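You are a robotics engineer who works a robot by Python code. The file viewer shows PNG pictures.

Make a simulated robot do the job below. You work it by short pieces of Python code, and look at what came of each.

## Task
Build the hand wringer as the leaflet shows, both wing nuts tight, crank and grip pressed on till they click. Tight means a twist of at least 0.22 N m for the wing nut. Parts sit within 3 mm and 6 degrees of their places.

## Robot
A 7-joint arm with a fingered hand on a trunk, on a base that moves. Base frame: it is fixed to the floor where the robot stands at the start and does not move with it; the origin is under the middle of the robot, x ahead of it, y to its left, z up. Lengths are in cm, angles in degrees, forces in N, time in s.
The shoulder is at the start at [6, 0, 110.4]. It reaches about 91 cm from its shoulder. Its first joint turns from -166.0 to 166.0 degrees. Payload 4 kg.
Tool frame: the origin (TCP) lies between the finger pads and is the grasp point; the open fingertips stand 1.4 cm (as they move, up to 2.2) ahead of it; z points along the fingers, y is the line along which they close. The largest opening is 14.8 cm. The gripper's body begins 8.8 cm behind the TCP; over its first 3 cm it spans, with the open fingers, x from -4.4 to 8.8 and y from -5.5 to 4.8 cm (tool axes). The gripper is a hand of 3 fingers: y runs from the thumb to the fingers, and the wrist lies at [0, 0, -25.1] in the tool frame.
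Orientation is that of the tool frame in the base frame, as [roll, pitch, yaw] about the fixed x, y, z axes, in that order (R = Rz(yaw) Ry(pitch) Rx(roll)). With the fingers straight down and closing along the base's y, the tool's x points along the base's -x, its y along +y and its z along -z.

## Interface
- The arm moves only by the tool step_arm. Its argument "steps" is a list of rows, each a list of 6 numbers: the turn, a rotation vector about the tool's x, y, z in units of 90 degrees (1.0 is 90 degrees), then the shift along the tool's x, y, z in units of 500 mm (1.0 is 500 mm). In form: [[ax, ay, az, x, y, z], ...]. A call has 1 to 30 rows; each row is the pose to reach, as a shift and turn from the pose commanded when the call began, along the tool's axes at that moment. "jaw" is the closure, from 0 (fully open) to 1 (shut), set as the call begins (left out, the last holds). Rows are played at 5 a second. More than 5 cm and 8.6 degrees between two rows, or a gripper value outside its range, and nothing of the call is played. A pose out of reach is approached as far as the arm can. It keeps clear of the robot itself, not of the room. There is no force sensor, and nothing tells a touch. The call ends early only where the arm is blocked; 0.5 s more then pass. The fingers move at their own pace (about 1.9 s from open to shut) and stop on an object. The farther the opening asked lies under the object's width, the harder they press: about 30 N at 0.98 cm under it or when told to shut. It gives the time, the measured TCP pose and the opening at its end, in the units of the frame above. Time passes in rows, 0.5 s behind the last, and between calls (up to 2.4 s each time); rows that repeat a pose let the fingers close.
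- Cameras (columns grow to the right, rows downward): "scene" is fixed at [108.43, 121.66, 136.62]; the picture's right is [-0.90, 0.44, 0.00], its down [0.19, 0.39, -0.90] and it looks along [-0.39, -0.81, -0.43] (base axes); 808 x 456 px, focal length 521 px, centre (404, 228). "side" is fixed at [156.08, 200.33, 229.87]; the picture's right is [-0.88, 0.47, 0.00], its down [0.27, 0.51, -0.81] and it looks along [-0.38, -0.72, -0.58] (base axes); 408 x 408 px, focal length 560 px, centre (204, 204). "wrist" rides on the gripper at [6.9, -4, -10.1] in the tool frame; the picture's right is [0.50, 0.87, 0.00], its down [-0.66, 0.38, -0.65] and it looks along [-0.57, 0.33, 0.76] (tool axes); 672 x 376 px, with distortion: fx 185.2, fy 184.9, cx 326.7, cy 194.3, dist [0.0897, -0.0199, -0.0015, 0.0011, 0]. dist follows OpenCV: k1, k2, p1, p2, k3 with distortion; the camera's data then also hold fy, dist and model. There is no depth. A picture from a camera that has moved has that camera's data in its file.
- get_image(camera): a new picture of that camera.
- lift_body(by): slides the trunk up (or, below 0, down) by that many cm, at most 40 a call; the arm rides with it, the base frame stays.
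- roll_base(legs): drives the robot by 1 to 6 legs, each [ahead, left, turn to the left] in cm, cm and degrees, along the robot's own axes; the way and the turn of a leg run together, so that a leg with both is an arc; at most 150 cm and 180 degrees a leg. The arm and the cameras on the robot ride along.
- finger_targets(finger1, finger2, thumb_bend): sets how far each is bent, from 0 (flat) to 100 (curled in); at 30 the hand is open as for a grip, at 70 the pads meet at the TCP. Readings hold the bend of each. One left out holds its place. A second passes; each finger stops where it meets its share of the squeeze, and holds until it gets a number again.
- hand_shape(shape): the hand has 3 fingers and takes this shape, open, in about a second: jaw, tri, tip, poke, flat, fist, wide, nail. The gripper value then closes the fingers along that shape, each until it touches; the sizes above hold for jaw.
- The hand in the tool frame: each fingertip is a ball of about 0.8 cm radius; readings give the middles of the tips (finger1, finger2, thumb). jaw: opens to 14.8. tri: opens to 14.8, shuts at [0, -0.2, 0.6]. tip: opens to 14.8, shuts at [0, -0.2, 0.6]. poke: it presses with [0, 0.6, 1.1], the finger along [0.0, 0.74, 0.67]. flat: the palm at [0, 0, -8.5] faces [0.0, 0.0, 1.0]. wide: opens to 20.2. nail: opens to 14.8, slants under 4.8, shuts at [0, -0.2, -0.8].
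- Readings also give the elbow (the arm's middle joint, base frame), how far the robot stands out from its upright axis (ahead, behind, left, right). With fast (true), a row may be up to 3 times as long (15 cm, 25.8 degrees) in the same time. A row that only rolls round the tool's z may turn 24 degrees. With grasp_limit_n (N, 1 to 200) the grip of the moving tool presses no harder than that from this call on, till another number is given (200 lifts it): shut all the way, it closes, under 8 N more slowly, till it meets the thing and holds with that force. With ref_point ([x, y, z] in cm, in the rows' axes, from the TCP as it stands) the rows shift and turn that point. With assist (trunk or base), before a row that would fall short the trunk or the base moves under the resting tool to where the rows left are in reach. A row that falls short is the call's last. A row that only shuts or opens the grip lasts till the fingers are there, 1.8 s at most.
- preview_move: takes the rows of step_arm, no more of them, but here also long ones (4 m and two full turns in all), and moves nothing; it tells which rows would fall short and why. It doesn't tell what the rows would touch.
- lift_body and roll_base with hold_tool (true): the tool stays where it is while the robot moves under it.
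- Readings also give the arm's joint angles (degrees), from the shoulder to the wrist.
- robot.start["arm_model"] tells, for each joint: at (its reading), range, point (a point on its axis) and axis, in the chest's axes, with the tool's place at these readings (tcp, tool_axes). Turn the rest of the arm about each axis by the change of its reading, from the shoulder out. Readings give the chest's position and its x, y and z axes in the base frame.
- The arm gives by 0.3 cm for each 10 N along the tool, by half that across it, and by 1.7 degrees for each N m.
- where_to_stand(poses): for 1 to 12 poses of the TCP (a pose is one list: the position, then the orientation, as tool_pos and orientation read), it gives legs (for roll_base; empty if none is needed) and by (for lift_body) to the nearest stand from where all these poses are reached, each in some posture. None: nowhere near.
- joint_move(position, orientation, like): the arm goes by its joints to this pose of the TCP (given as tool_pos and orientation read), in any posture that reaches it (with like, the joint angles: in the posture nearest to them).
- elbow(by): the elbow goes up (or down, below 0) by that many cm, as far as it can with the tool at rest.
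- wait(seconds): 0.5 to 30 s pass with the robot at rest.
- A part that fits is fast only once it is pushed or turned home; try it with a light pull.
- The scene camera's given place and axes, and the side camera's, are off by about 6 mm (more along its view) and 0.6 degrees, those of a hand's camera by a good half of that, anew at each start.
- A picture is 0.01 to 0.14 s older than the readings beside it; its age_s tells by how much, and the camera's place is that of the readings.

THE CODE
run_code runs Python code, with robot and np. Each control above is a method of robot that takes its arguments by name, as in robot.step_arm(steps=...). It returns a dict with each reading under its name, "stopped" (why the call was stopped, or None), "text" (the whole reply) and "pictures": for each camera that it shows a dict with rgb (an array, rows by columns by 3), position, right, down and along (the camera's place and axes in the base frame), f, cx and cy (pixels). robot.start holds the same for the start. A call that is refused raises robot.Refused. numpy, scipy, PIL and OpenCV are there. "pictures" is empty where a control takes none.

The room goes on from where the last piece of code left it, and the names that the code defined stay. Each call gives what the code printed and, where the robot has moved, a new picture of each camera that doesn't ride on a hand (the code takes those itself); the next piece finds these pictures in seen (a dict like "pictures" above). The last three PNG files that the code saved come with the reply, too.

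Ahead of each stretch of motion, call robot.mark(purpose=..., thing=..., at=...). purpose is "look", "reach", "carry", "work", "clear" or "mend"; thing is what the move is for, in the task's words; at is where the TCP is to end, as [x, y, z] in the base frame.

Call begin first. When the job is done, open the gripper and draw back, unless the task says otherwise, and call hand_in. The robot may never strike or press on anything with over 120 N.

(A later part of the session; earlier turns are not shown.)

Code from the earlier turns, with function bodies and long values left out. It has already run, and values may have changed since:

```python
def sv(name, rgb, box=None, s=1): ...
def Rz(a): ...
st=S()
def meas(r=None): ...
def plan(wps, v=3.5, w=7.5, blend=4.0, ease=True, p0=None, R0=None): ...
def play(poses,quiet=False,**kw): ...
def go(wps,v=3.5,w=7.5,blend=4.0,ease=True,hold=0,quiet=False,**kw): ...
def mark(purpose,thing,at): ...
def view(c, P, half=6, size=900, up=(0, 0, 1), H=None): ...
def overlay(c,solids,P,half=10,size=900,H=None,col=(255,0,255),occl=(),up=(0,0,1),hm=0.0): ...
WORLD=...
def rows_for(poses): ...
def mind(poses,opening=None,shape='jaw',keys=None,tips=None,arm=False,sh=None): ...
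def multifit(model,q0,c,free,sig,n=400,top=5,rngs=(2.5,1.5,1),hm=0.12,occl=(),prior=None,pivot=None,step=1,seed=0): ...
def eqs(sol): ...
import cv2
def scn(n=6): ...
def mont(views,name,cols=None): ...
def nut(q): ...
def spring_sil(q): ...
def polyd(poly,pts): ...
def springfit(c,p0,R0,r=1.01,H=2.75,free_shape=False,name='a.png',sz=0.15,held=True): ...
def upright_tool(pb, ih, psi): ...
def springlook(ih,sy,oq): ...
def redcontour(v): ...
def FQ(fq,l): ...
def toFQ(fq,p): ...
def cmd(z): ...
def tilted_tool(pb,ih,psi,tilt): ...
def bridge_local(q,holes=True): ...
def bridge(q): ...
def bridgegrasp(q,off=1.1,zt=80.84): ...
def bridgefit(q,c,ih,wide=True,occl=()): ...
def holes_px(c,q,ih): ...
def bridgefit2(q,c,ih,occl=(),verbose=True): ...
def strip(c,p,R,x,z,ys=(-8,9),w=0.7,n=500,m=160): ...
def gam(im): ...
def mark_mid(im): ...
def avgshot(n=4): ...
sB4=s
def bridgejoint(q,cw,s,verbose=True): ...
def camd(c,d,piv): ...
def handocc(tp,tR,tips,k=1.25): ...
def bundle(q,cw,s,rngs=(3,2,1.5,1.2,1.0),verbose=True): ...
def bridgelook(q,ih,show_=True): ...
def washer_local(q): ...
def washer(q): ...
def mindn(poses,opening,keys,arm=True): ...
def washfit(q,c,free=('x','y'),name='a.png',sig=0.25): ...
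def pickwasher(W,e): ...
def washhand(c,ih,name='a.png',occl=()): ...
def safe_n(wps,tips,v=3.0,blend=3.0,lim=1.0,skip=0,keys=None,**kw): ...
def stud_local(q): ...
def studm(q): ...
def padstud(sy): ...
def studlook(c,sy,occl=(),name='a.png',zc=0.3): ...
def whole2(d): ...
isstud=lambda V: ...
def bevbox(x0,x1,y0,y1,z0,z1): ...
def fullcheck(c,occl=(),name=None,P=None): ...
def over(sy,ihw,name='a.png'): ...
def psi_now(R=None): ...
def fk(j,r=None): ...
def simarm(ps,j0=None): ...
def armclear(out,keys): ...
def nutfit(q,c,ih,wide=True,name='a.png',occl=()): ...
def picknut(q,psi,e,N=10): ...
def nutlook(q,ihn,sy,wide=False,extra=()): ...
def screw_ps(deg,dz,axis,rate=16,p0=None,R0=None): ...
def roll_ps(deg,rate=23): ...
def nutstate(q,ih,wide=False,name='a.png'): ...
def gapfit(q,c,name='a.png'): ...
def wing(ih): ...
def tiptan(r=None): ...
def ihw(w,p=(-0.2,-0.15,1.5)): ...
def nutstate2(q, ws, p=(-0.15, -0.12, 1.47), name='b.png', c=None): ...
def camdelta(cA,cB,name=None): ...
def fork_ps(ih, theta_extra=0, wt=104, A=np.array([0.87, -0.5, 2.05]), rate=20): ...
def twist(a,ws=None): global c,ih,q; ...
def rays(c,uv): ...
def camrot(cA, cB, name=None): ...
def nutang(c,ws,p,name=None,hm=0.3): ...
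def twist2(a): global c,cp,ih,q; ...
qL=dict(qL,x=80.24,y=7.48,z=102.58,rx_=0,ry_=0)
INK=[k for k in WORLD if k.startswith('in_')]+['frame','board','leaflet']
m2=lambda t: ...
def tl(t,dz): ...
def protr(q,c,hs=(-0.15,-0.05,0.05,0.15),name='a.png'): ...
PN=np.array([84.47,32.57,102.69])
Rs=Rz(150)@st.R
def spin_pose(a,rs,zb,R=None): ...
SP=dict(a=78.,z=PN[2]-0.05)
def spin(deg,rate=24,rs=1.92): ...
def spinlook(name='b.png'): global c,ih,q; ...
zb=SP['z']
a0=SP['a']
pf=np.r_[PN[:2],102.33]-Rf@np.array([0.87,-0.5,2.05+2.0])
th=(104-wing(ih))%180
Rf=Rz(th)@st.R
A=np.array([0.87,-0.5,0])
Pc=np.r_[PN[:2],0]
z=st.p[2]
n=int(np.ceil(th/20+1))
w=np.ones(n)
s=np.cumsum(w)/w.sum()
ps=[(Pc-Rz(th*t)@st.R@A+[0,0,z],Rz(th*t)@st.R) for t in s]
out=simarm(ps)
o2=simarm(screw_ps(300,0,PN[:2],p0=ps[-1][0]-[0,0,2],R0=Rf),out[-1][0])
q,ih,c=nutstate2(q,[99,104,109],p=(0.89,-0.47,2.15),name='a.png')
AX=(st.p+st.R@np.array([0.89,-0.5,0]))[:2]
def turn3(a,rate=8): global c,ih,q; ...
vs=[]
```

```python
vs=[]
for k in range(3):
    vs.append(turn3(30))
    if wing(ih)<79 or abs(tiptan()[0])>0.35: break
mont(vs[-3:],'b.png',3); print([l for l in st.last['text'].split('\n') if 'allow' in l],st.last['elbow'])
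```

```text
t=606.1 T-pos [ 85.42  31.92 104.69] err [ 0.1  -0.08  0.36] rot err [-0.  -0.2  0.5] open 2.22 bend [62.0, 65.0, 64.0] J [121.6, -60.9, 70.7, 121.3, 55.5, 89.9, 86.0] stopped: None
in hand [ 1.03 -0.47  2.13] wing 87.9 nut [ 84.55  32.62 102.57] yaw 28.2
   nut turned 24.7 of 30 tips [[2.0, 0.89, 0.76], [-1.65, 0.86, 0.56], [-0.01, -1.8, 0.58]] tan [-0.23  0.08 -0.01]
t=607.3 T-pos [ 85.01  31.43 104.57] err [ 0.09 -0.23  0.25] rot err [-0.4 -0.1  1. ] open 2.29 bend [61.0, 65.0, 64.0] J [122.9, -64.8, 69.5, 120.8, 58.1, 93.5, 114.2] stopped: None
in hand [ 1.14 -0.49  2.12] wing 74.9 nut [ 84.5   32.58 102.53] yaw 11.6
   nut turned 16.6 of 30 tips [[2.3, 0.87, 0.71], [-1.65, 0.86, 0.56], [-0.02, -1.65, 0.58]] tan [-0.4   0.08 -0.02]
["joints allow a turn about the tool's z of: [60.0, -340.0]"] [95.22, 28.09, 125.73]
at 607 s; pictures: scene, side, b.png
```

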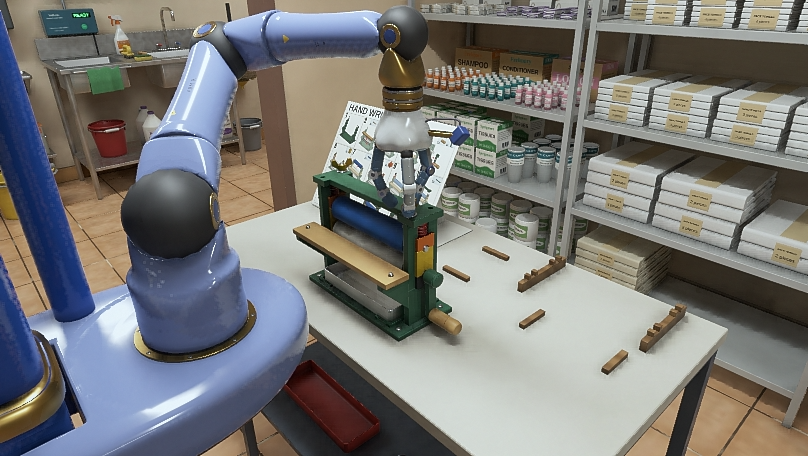

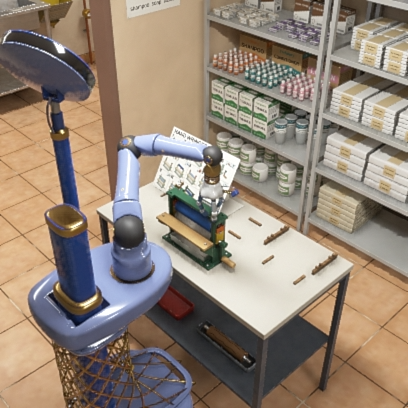

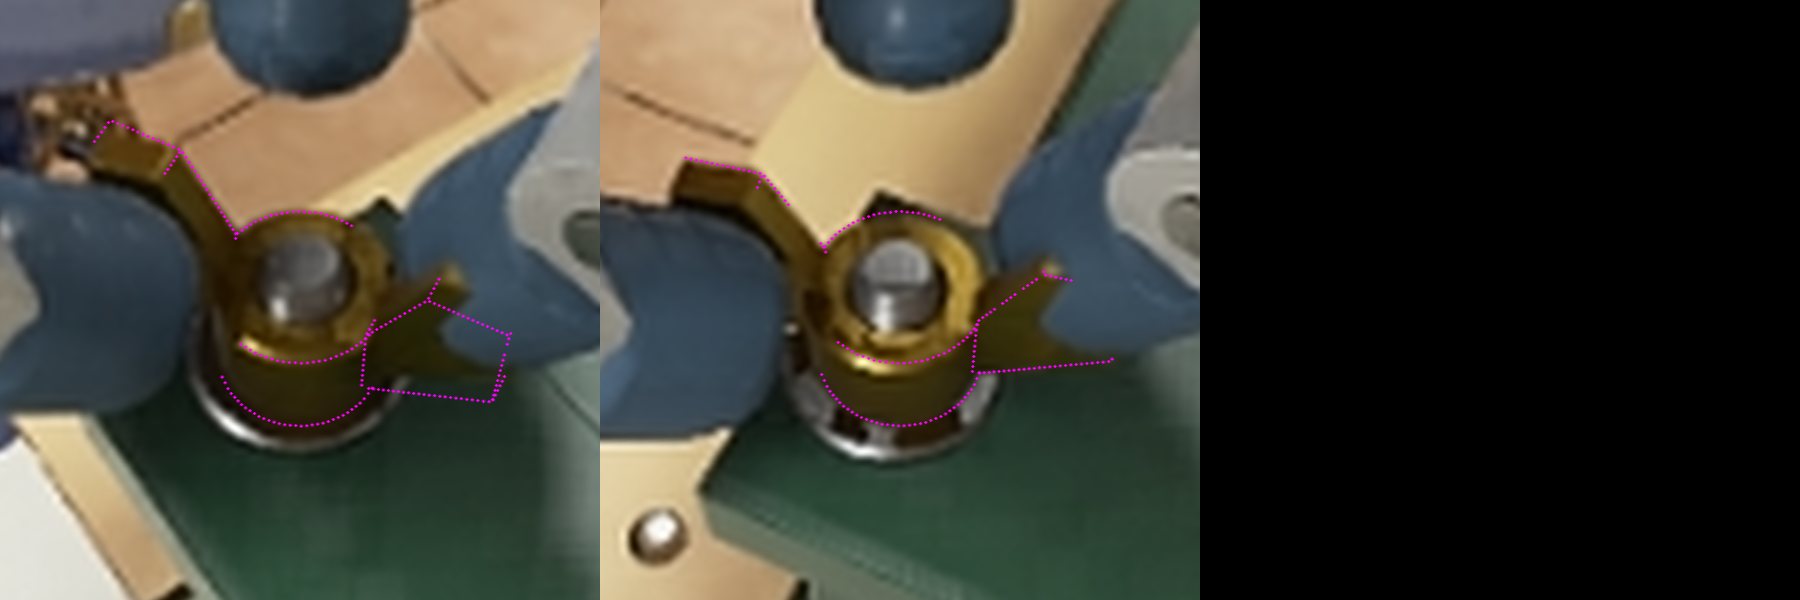

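```python
vs=[]; cp=c
for k in range(3):
    vs.append(turn3(10,rate=6)); camrot(cp,c); cp=c
    e=meas()[0]-st.p; lat=np.hypot(e[0]-0.1,e[1]-0.1); print('   sideways give %.2f'%lat)
    if wing(ih)<67 or lat>0.52: break
mont(vs[-3:],'b.png',3)
```

```text
t=608.2 T-pos [ 84.61  31.29 104.65] err [-0.14 -0.31  0.33] rot err [-0.8 -0.2  1. ] open 2.27 bend [60.0, 65.0, 64.0] J [122.7, -63.3, 70.5, 120.1, 57.5, 92.7, 125.5] stopped: None
in hand [ 1.07 -0.29  2.12] wing 66.3 nut [ 84.6   32.33 102.52] yaw 10.2
   nut turned 1.4 of 10 tips [[2.41, 0.89, 0.68], [-1.65, 0.86, 0.56], [-0.02, -1.6, 0.58]] tan [-0.43  0.08 -0.02]
true turn [ -0.31   -0.294 -10.203] +- [0.014 0.019 0.018] n 301 res 0.052 dt [-0.02  0.06  0.04]
   sideways give 0.48
at 608 s; pictures: scene, side, b.png
```

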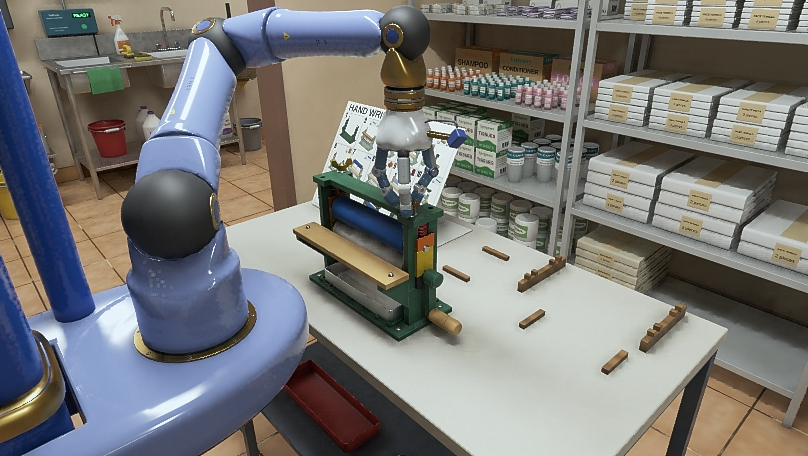

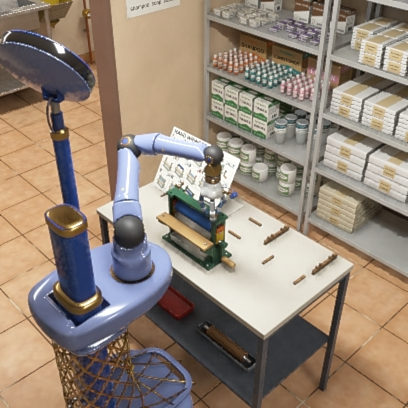

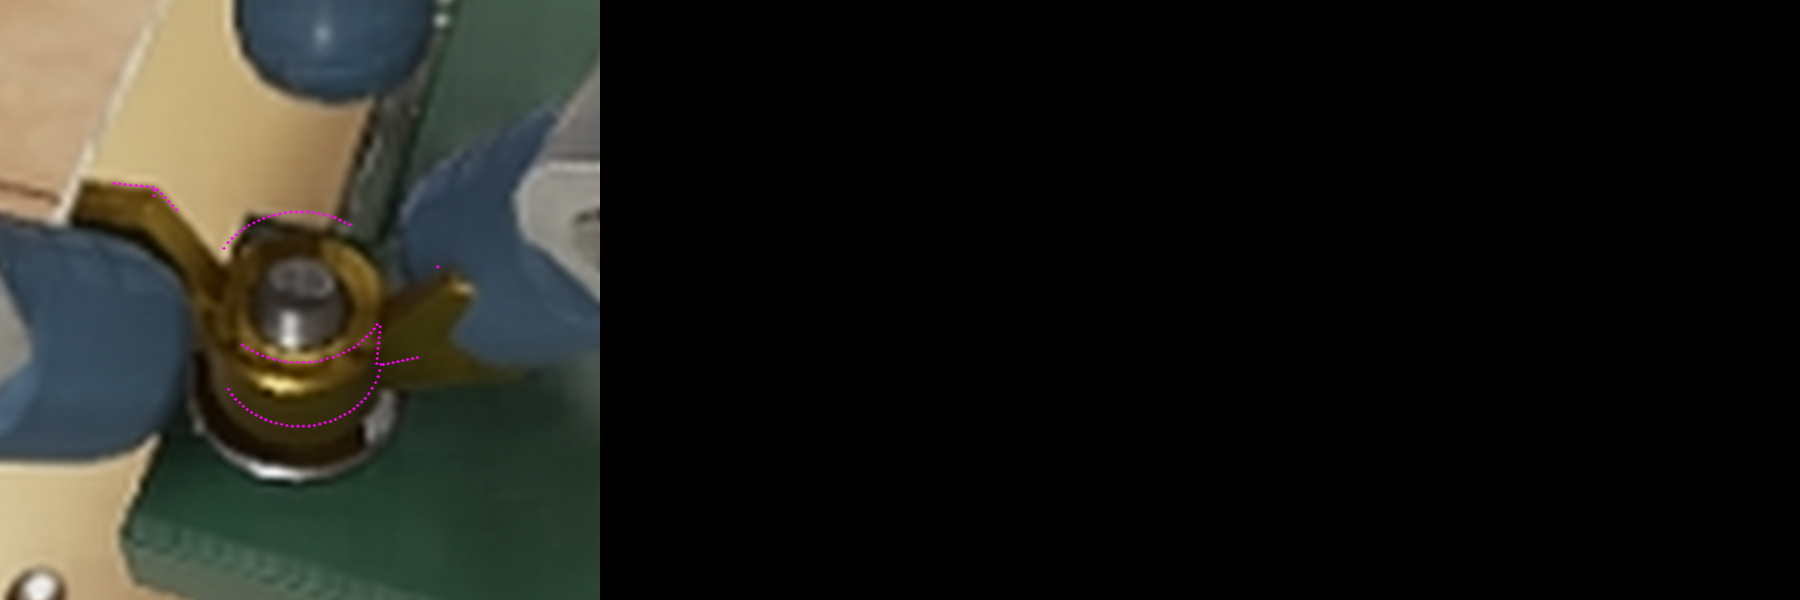

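```python
q,ih,v=nutang(c,[70,74,78],(1.25,-0.55,2.13),hm=0.2); vs=[v]
play(screw_ps(7,0,AX,rate=5)); c=avgshot(4); camrot(cp,c); print(st.last['fingertips'],tiptan())
q,ih,v=nutang(c,[66,70,74],(1.3,-0.58,2.13),hm=0.2); vs.append(v); yT=q['yaw']
ps=screw_ps(-(102-wing(ih)),0,AX,rate=8)
mark('clear','wing nut',ps[-1][0]+[0,0,10])
play(ps); q,ih,c=nutstate2(q,[96,102,108],p=(0.9,-0.52,2.13),c=avgshot(6)); print('yaw loaded',yT,'after',q['yaw'])
mont(vs,'a.png',2); protr(q,c,(0.2,0.3,0.4,0.5),name='c.png')
```

```text
in hand [ 1.22 -0.41  2.11] wing 72.6 nut [ 84.52  32.5  102.52] yaw 3.9
t=609.0 T-pos [ 84.59  31.23 104.57] err [-0.03 -0.34  0.25] rot err [-0.8 -0.   1.2] open 2.24 bend [59.0, 65.0, 65.0] J [123.2, -64.4, 70.1, 119.9, 58.4, 93.7, 131.8] stopped: None
true turn [-0.051  0.056 -6.748] +- [0.007 0.013 0.008] n 423 res 0.038 dt [ 0.01 -0.04  0.06]
[[2.67, 0.96, 0.73], [-1.65, 0.86, 0.56], [-0.02, -1.6, 0.58]] [-0.5   0.08 -0.02]
in hand [ 1.4  -0.42  2.12] wing 74.4 nut [ 84.59  32.68 102.44] yaw -4.7
t=610.4 T-pos [ 84.95  31.85 104.52] err [-0.13  0.1   0.2 ] rot err [ 0.  -0.2 -0.1] open 2.33 bend [64.0, 64.0, 64.0] J [120.8, -58.7, 72.1, 120.7, 54.3, 87.9, 108.0] stopped: None
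in hand [ 0.69 -0.37  2.22] wing 96.2 nut [ 84.56  32.53 102.33] yaw -0.0 tips [[1.67, 0.97, 0.59], [-1.67, 1.01, 0.58], [-0.02, -1.93, 0.59]] tan [ 0.01 -0.04 -0.02]
yaw loaded -4.669745008422542 after -0.04133340169801256
at 610 s; pictures: scene, side, b.png, a.png, c.png
```

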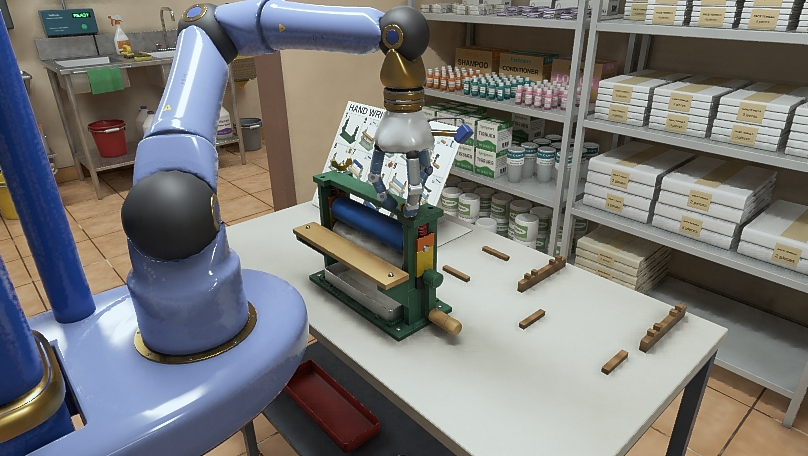

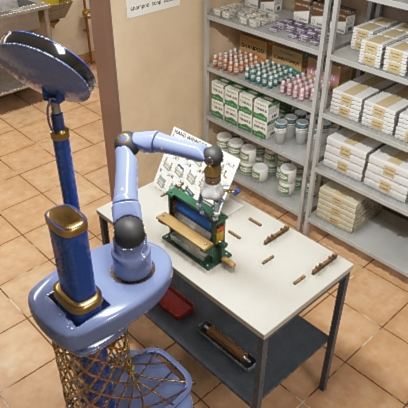

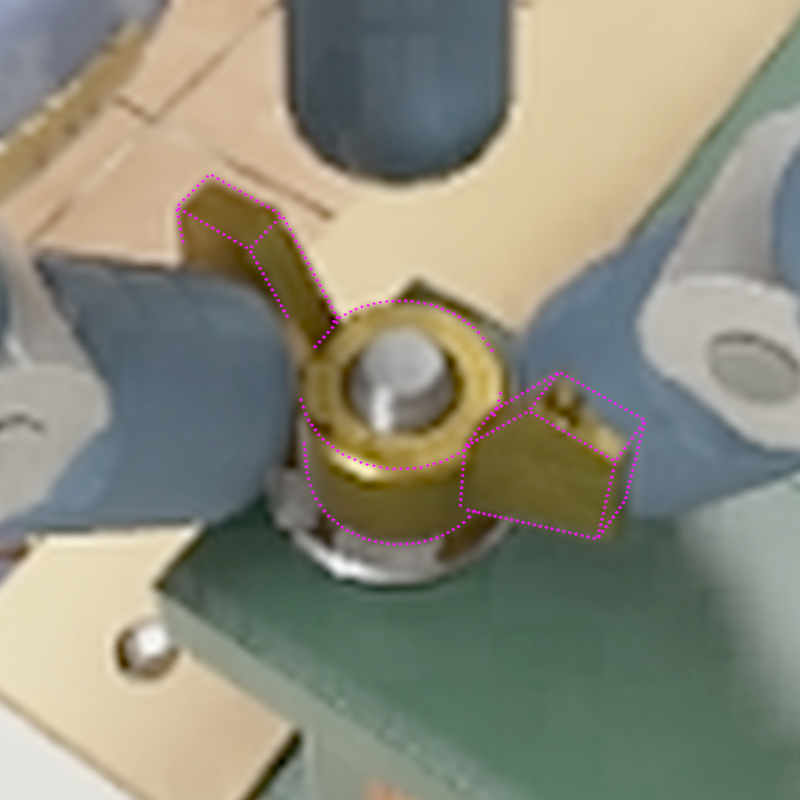

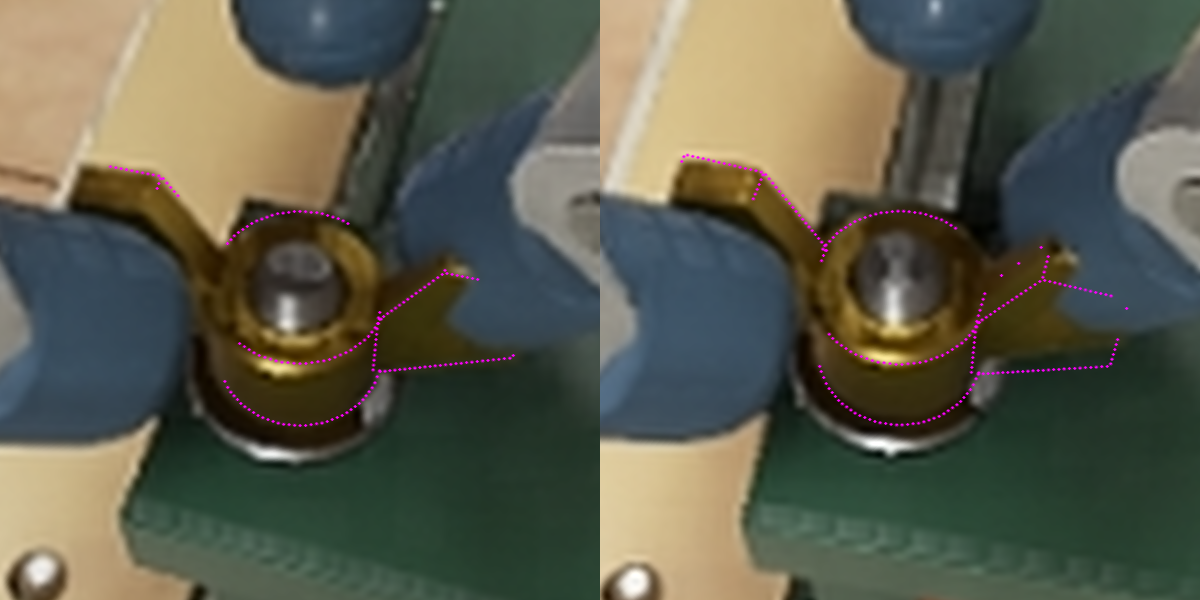

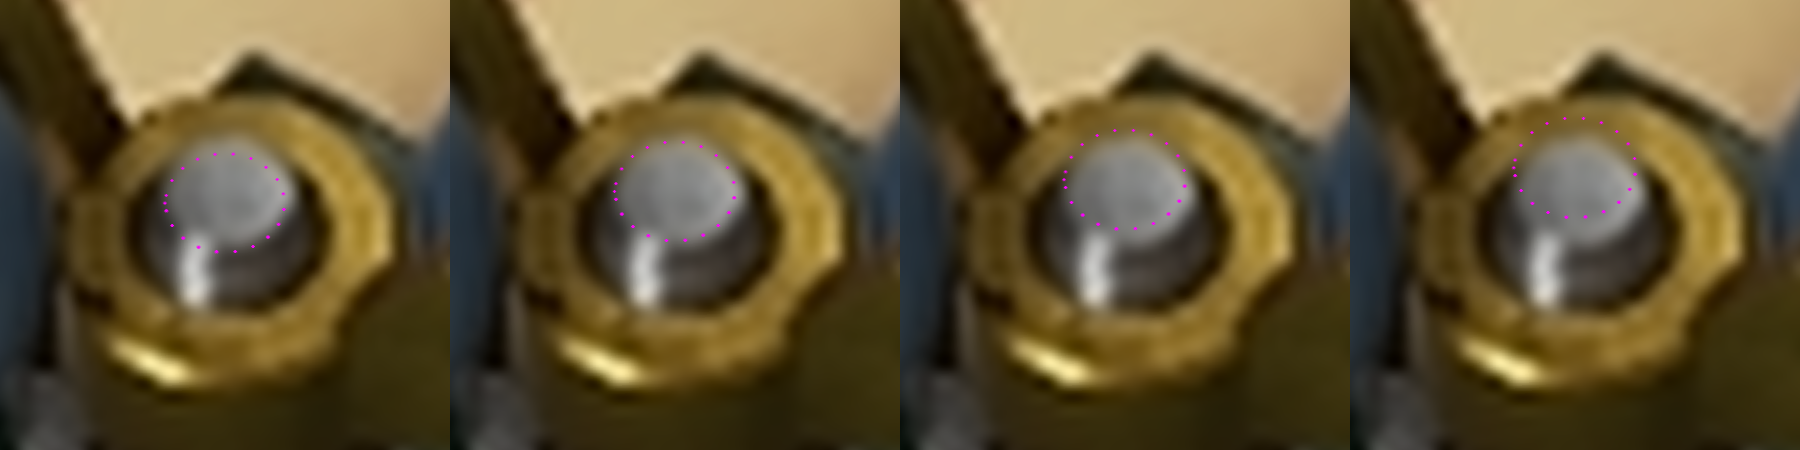

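```python
qR=dict(q,x=84.56,y=32.55,z=102.58,rx_=0,ry_=0); WORLD['in_nR']=nut(qR); INK.append('in_nR')
print(psi_now())
Re=Rz(35)@st.R
wps=[(st.p+[0,0,7],st.R),([88,27,119],Re)]
ps=[(st.p+[0,0,0.8],st.R)]+plan(wps,v=3,w=7,blend=3,p0=st.p+[0,0,0.8])
out=simarm(ps); print(len(ps),out[-1][0].round(0),armclear(out,INK),mind(ps[2:],opening=10,keys=INK))
t=robot.preview_move(steps=rows_for(ps))['text']; print(t)
if t.startswith('every'):
    mark('clear','wing nut',ps[-1][0])
    play(ps,jaw=0.0)
    c=avgshot(6); sv('a.png',cv2.resize(np.clip(c['rgb'],0,255).astype(np.uint8),None,fx=2.2,fy=2.2,interpolation=cv2.INTER_CUBIC))
    s=dict(sB4,rgb=scn(10)['rgb']); s.pop('_sm',None)
    sv('b.png',view(s,[82.4,22,92],24,1100)['rgb'])
```

```text
-83.84689726363717
10 [104. -46.  56. 106.  38. 101.  89.] (21.0, 'in_nR', 0) (4.29, 'in_nR', 'thumbdistal')
every row is in reach
fingertips at the last pose, as now bent (base frame): [[77.3, 50.4, 118.6], [80.1, 48.6, 118.6], [77.1, 47.2, 118.6]]
t=612.8 T-pos [ 87.96  27.21 119.21] err [-0.04  0.21  0.21] rot err [-0.1 -0.1  0.1] open 14.73 bend [30.0, 30.0, 30.0] J [104.3, -45.7, 56.3, 106.2, 37.3, 100.8, 88.7] stopped: None
at 613 s; pictures: scene, side, a.png, b.png
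```

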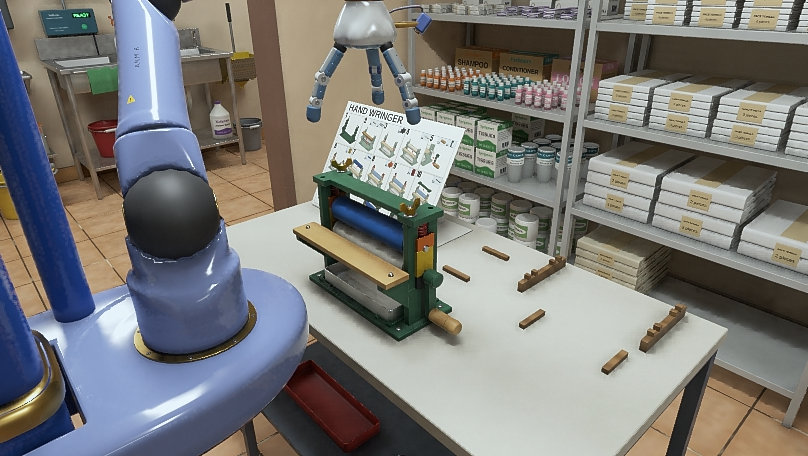

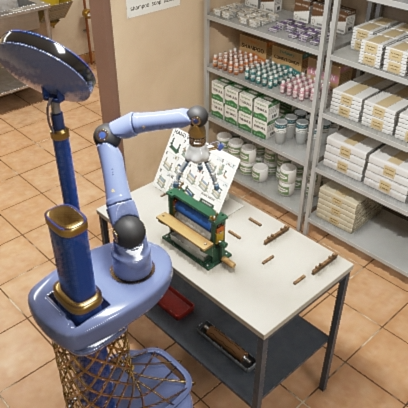

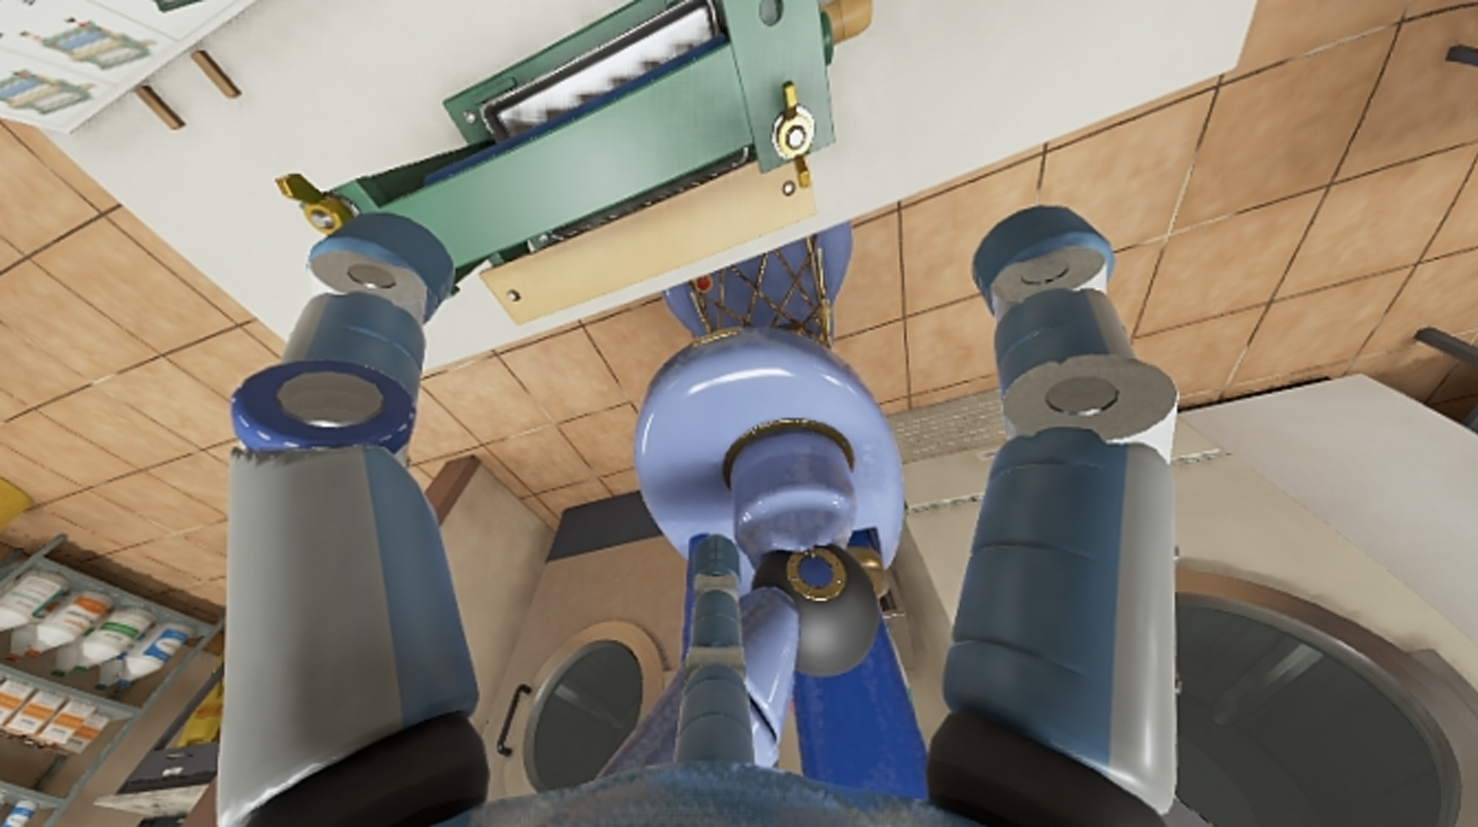

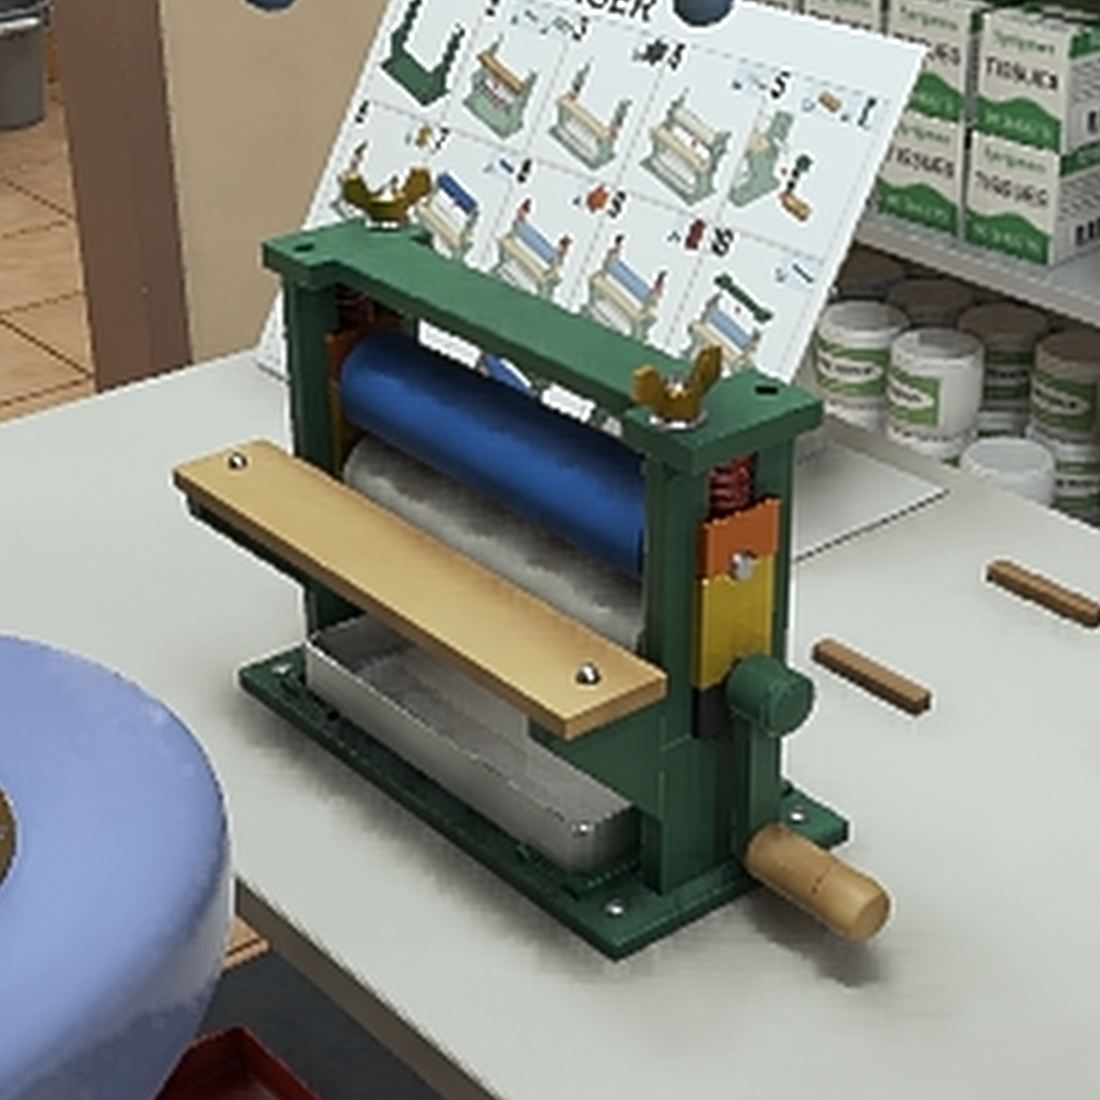

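```python
allv=[V for k in WORLD if k.startswith('in_') or k in('tray','board') for V in WORLD[k]]
fq=fullcheck(c,eqs(nut(qR)+nut(qL)))
for nm_,qq in (('L',qL),('R',qR)):
    f=multifit(nut,dict(qq),c,('x','y','yaw'),(0.15,0.15,5),n=120,hm=0.2); print(nm_,'was yaw %.1f'%qq['yaw'])
s0=np.asarray(robot.start['pictures']['scene']['rgb']); s1=np.clip(s['rgb'],0,255).astype(np.uint8)
d0=np.asarray(robot.start['pictures']['side']['rgb']); d1=np.asarray(seen['side']['rgb'])
sv('a.png',np.vstack([cv2.resize(s0,None,fx=1.5,fy=1.5),cv2.resize(s1,None,fx=1.5,fy=1.5)]))
sv('c.png',np.hstack([cv2.resize(d0,None,fx=2,fy=2),cv2.resize(d1,None,fx=2,fy=2)]))
sv('b.png',overlay(s,allv,[82.4,24,93],19,1200,hm=0.0,occl=eqs(WORLD['frame']))['rgb'])
```

```text
x=82.365(0.01) y=20.159(0.01) z=79.922(0.03) yaw=0.395(0.04)
   wrist 1087 med|e|=0.46 
scores [0.57, 0.57, 0.56, 0.56, 0.53] x=80.16 y=7.58 yaw=163.95
L was yaw 160.4
scores [0.59, 0.59, 0.59, 0.58, 0.56] x=84.50 y=32.58 yaw=0.95
R was yaw -0.0
at 613 s; pictures: a.png, c.png, b.png
```

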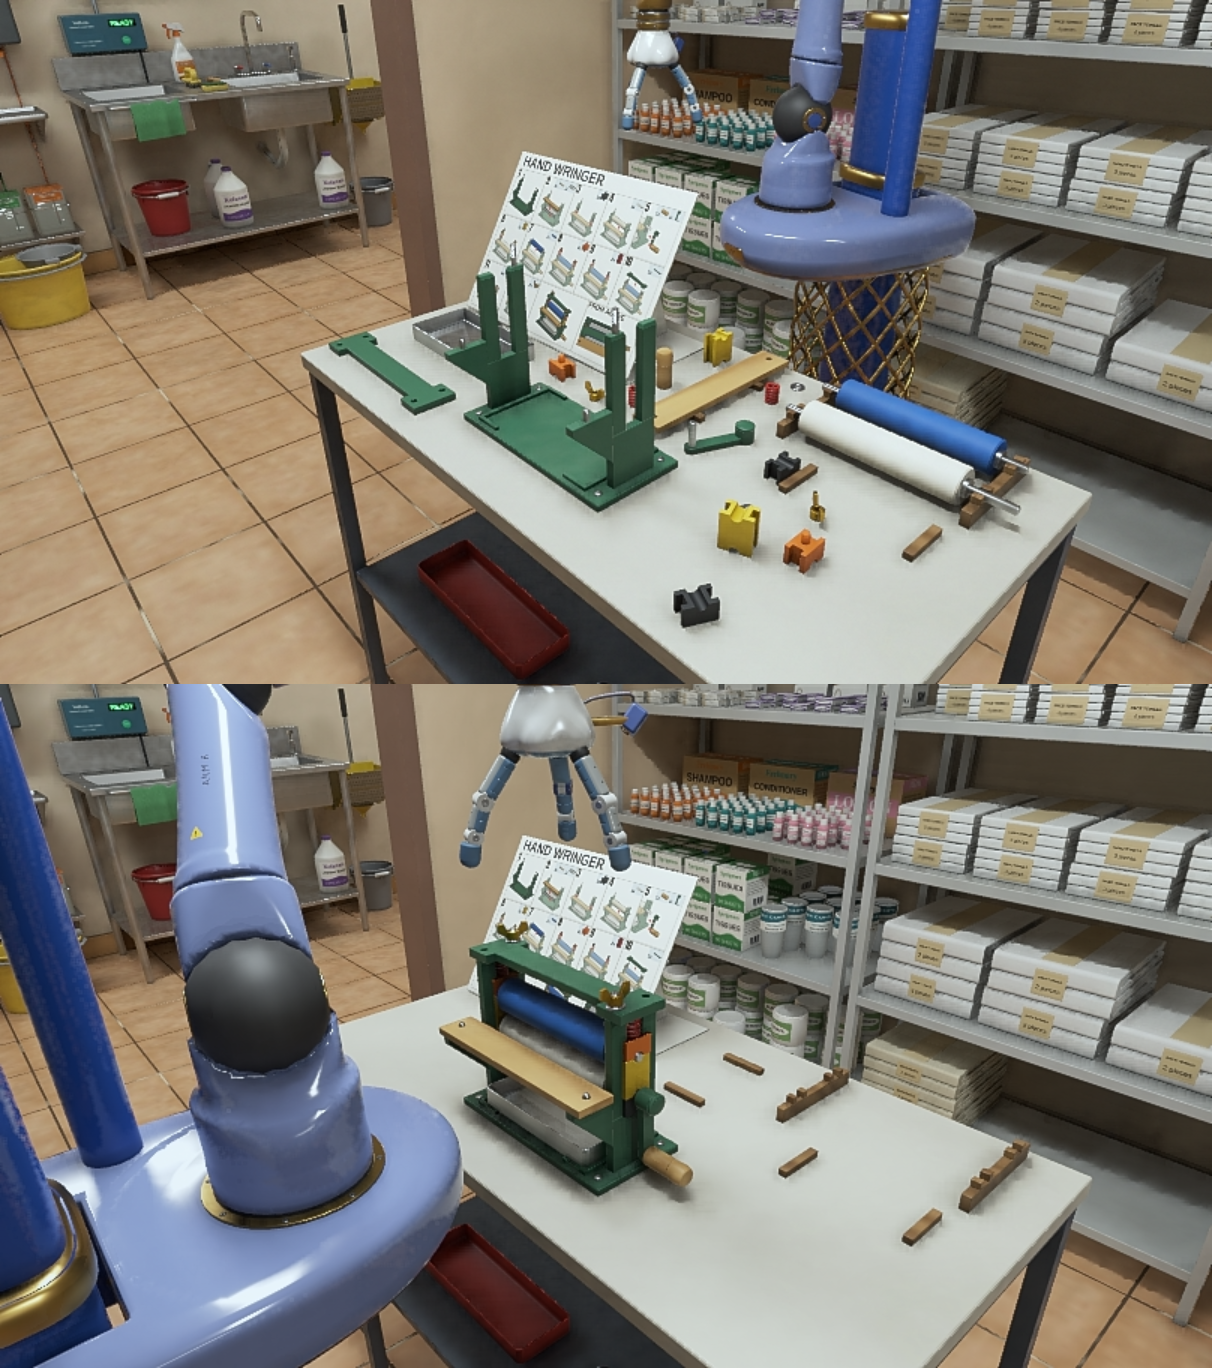

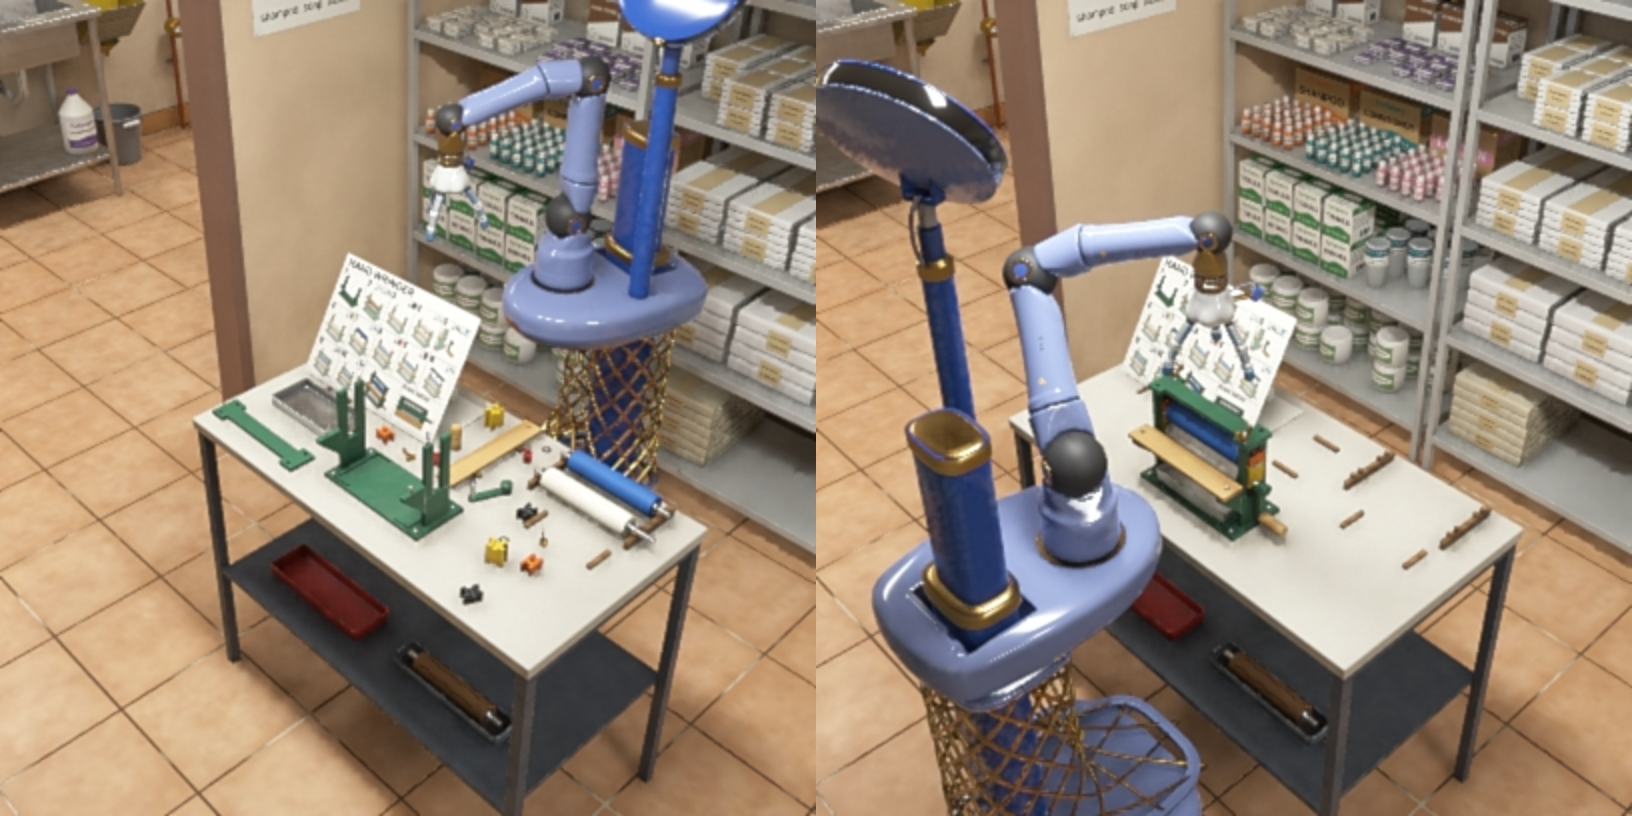

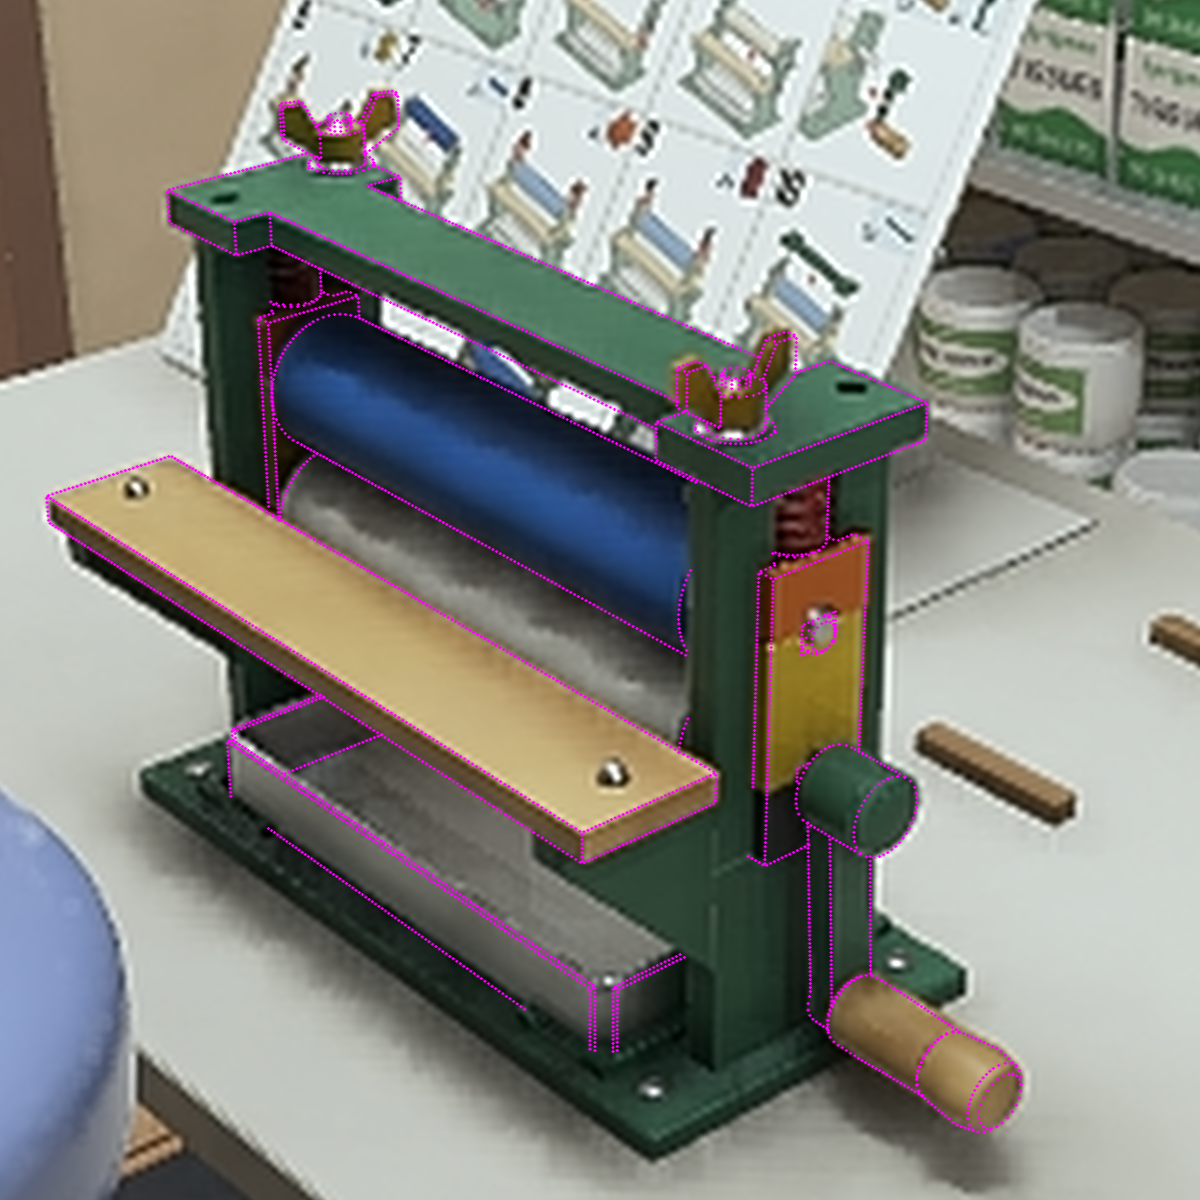

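Request:
hand_in()

```text
Handed in.
```

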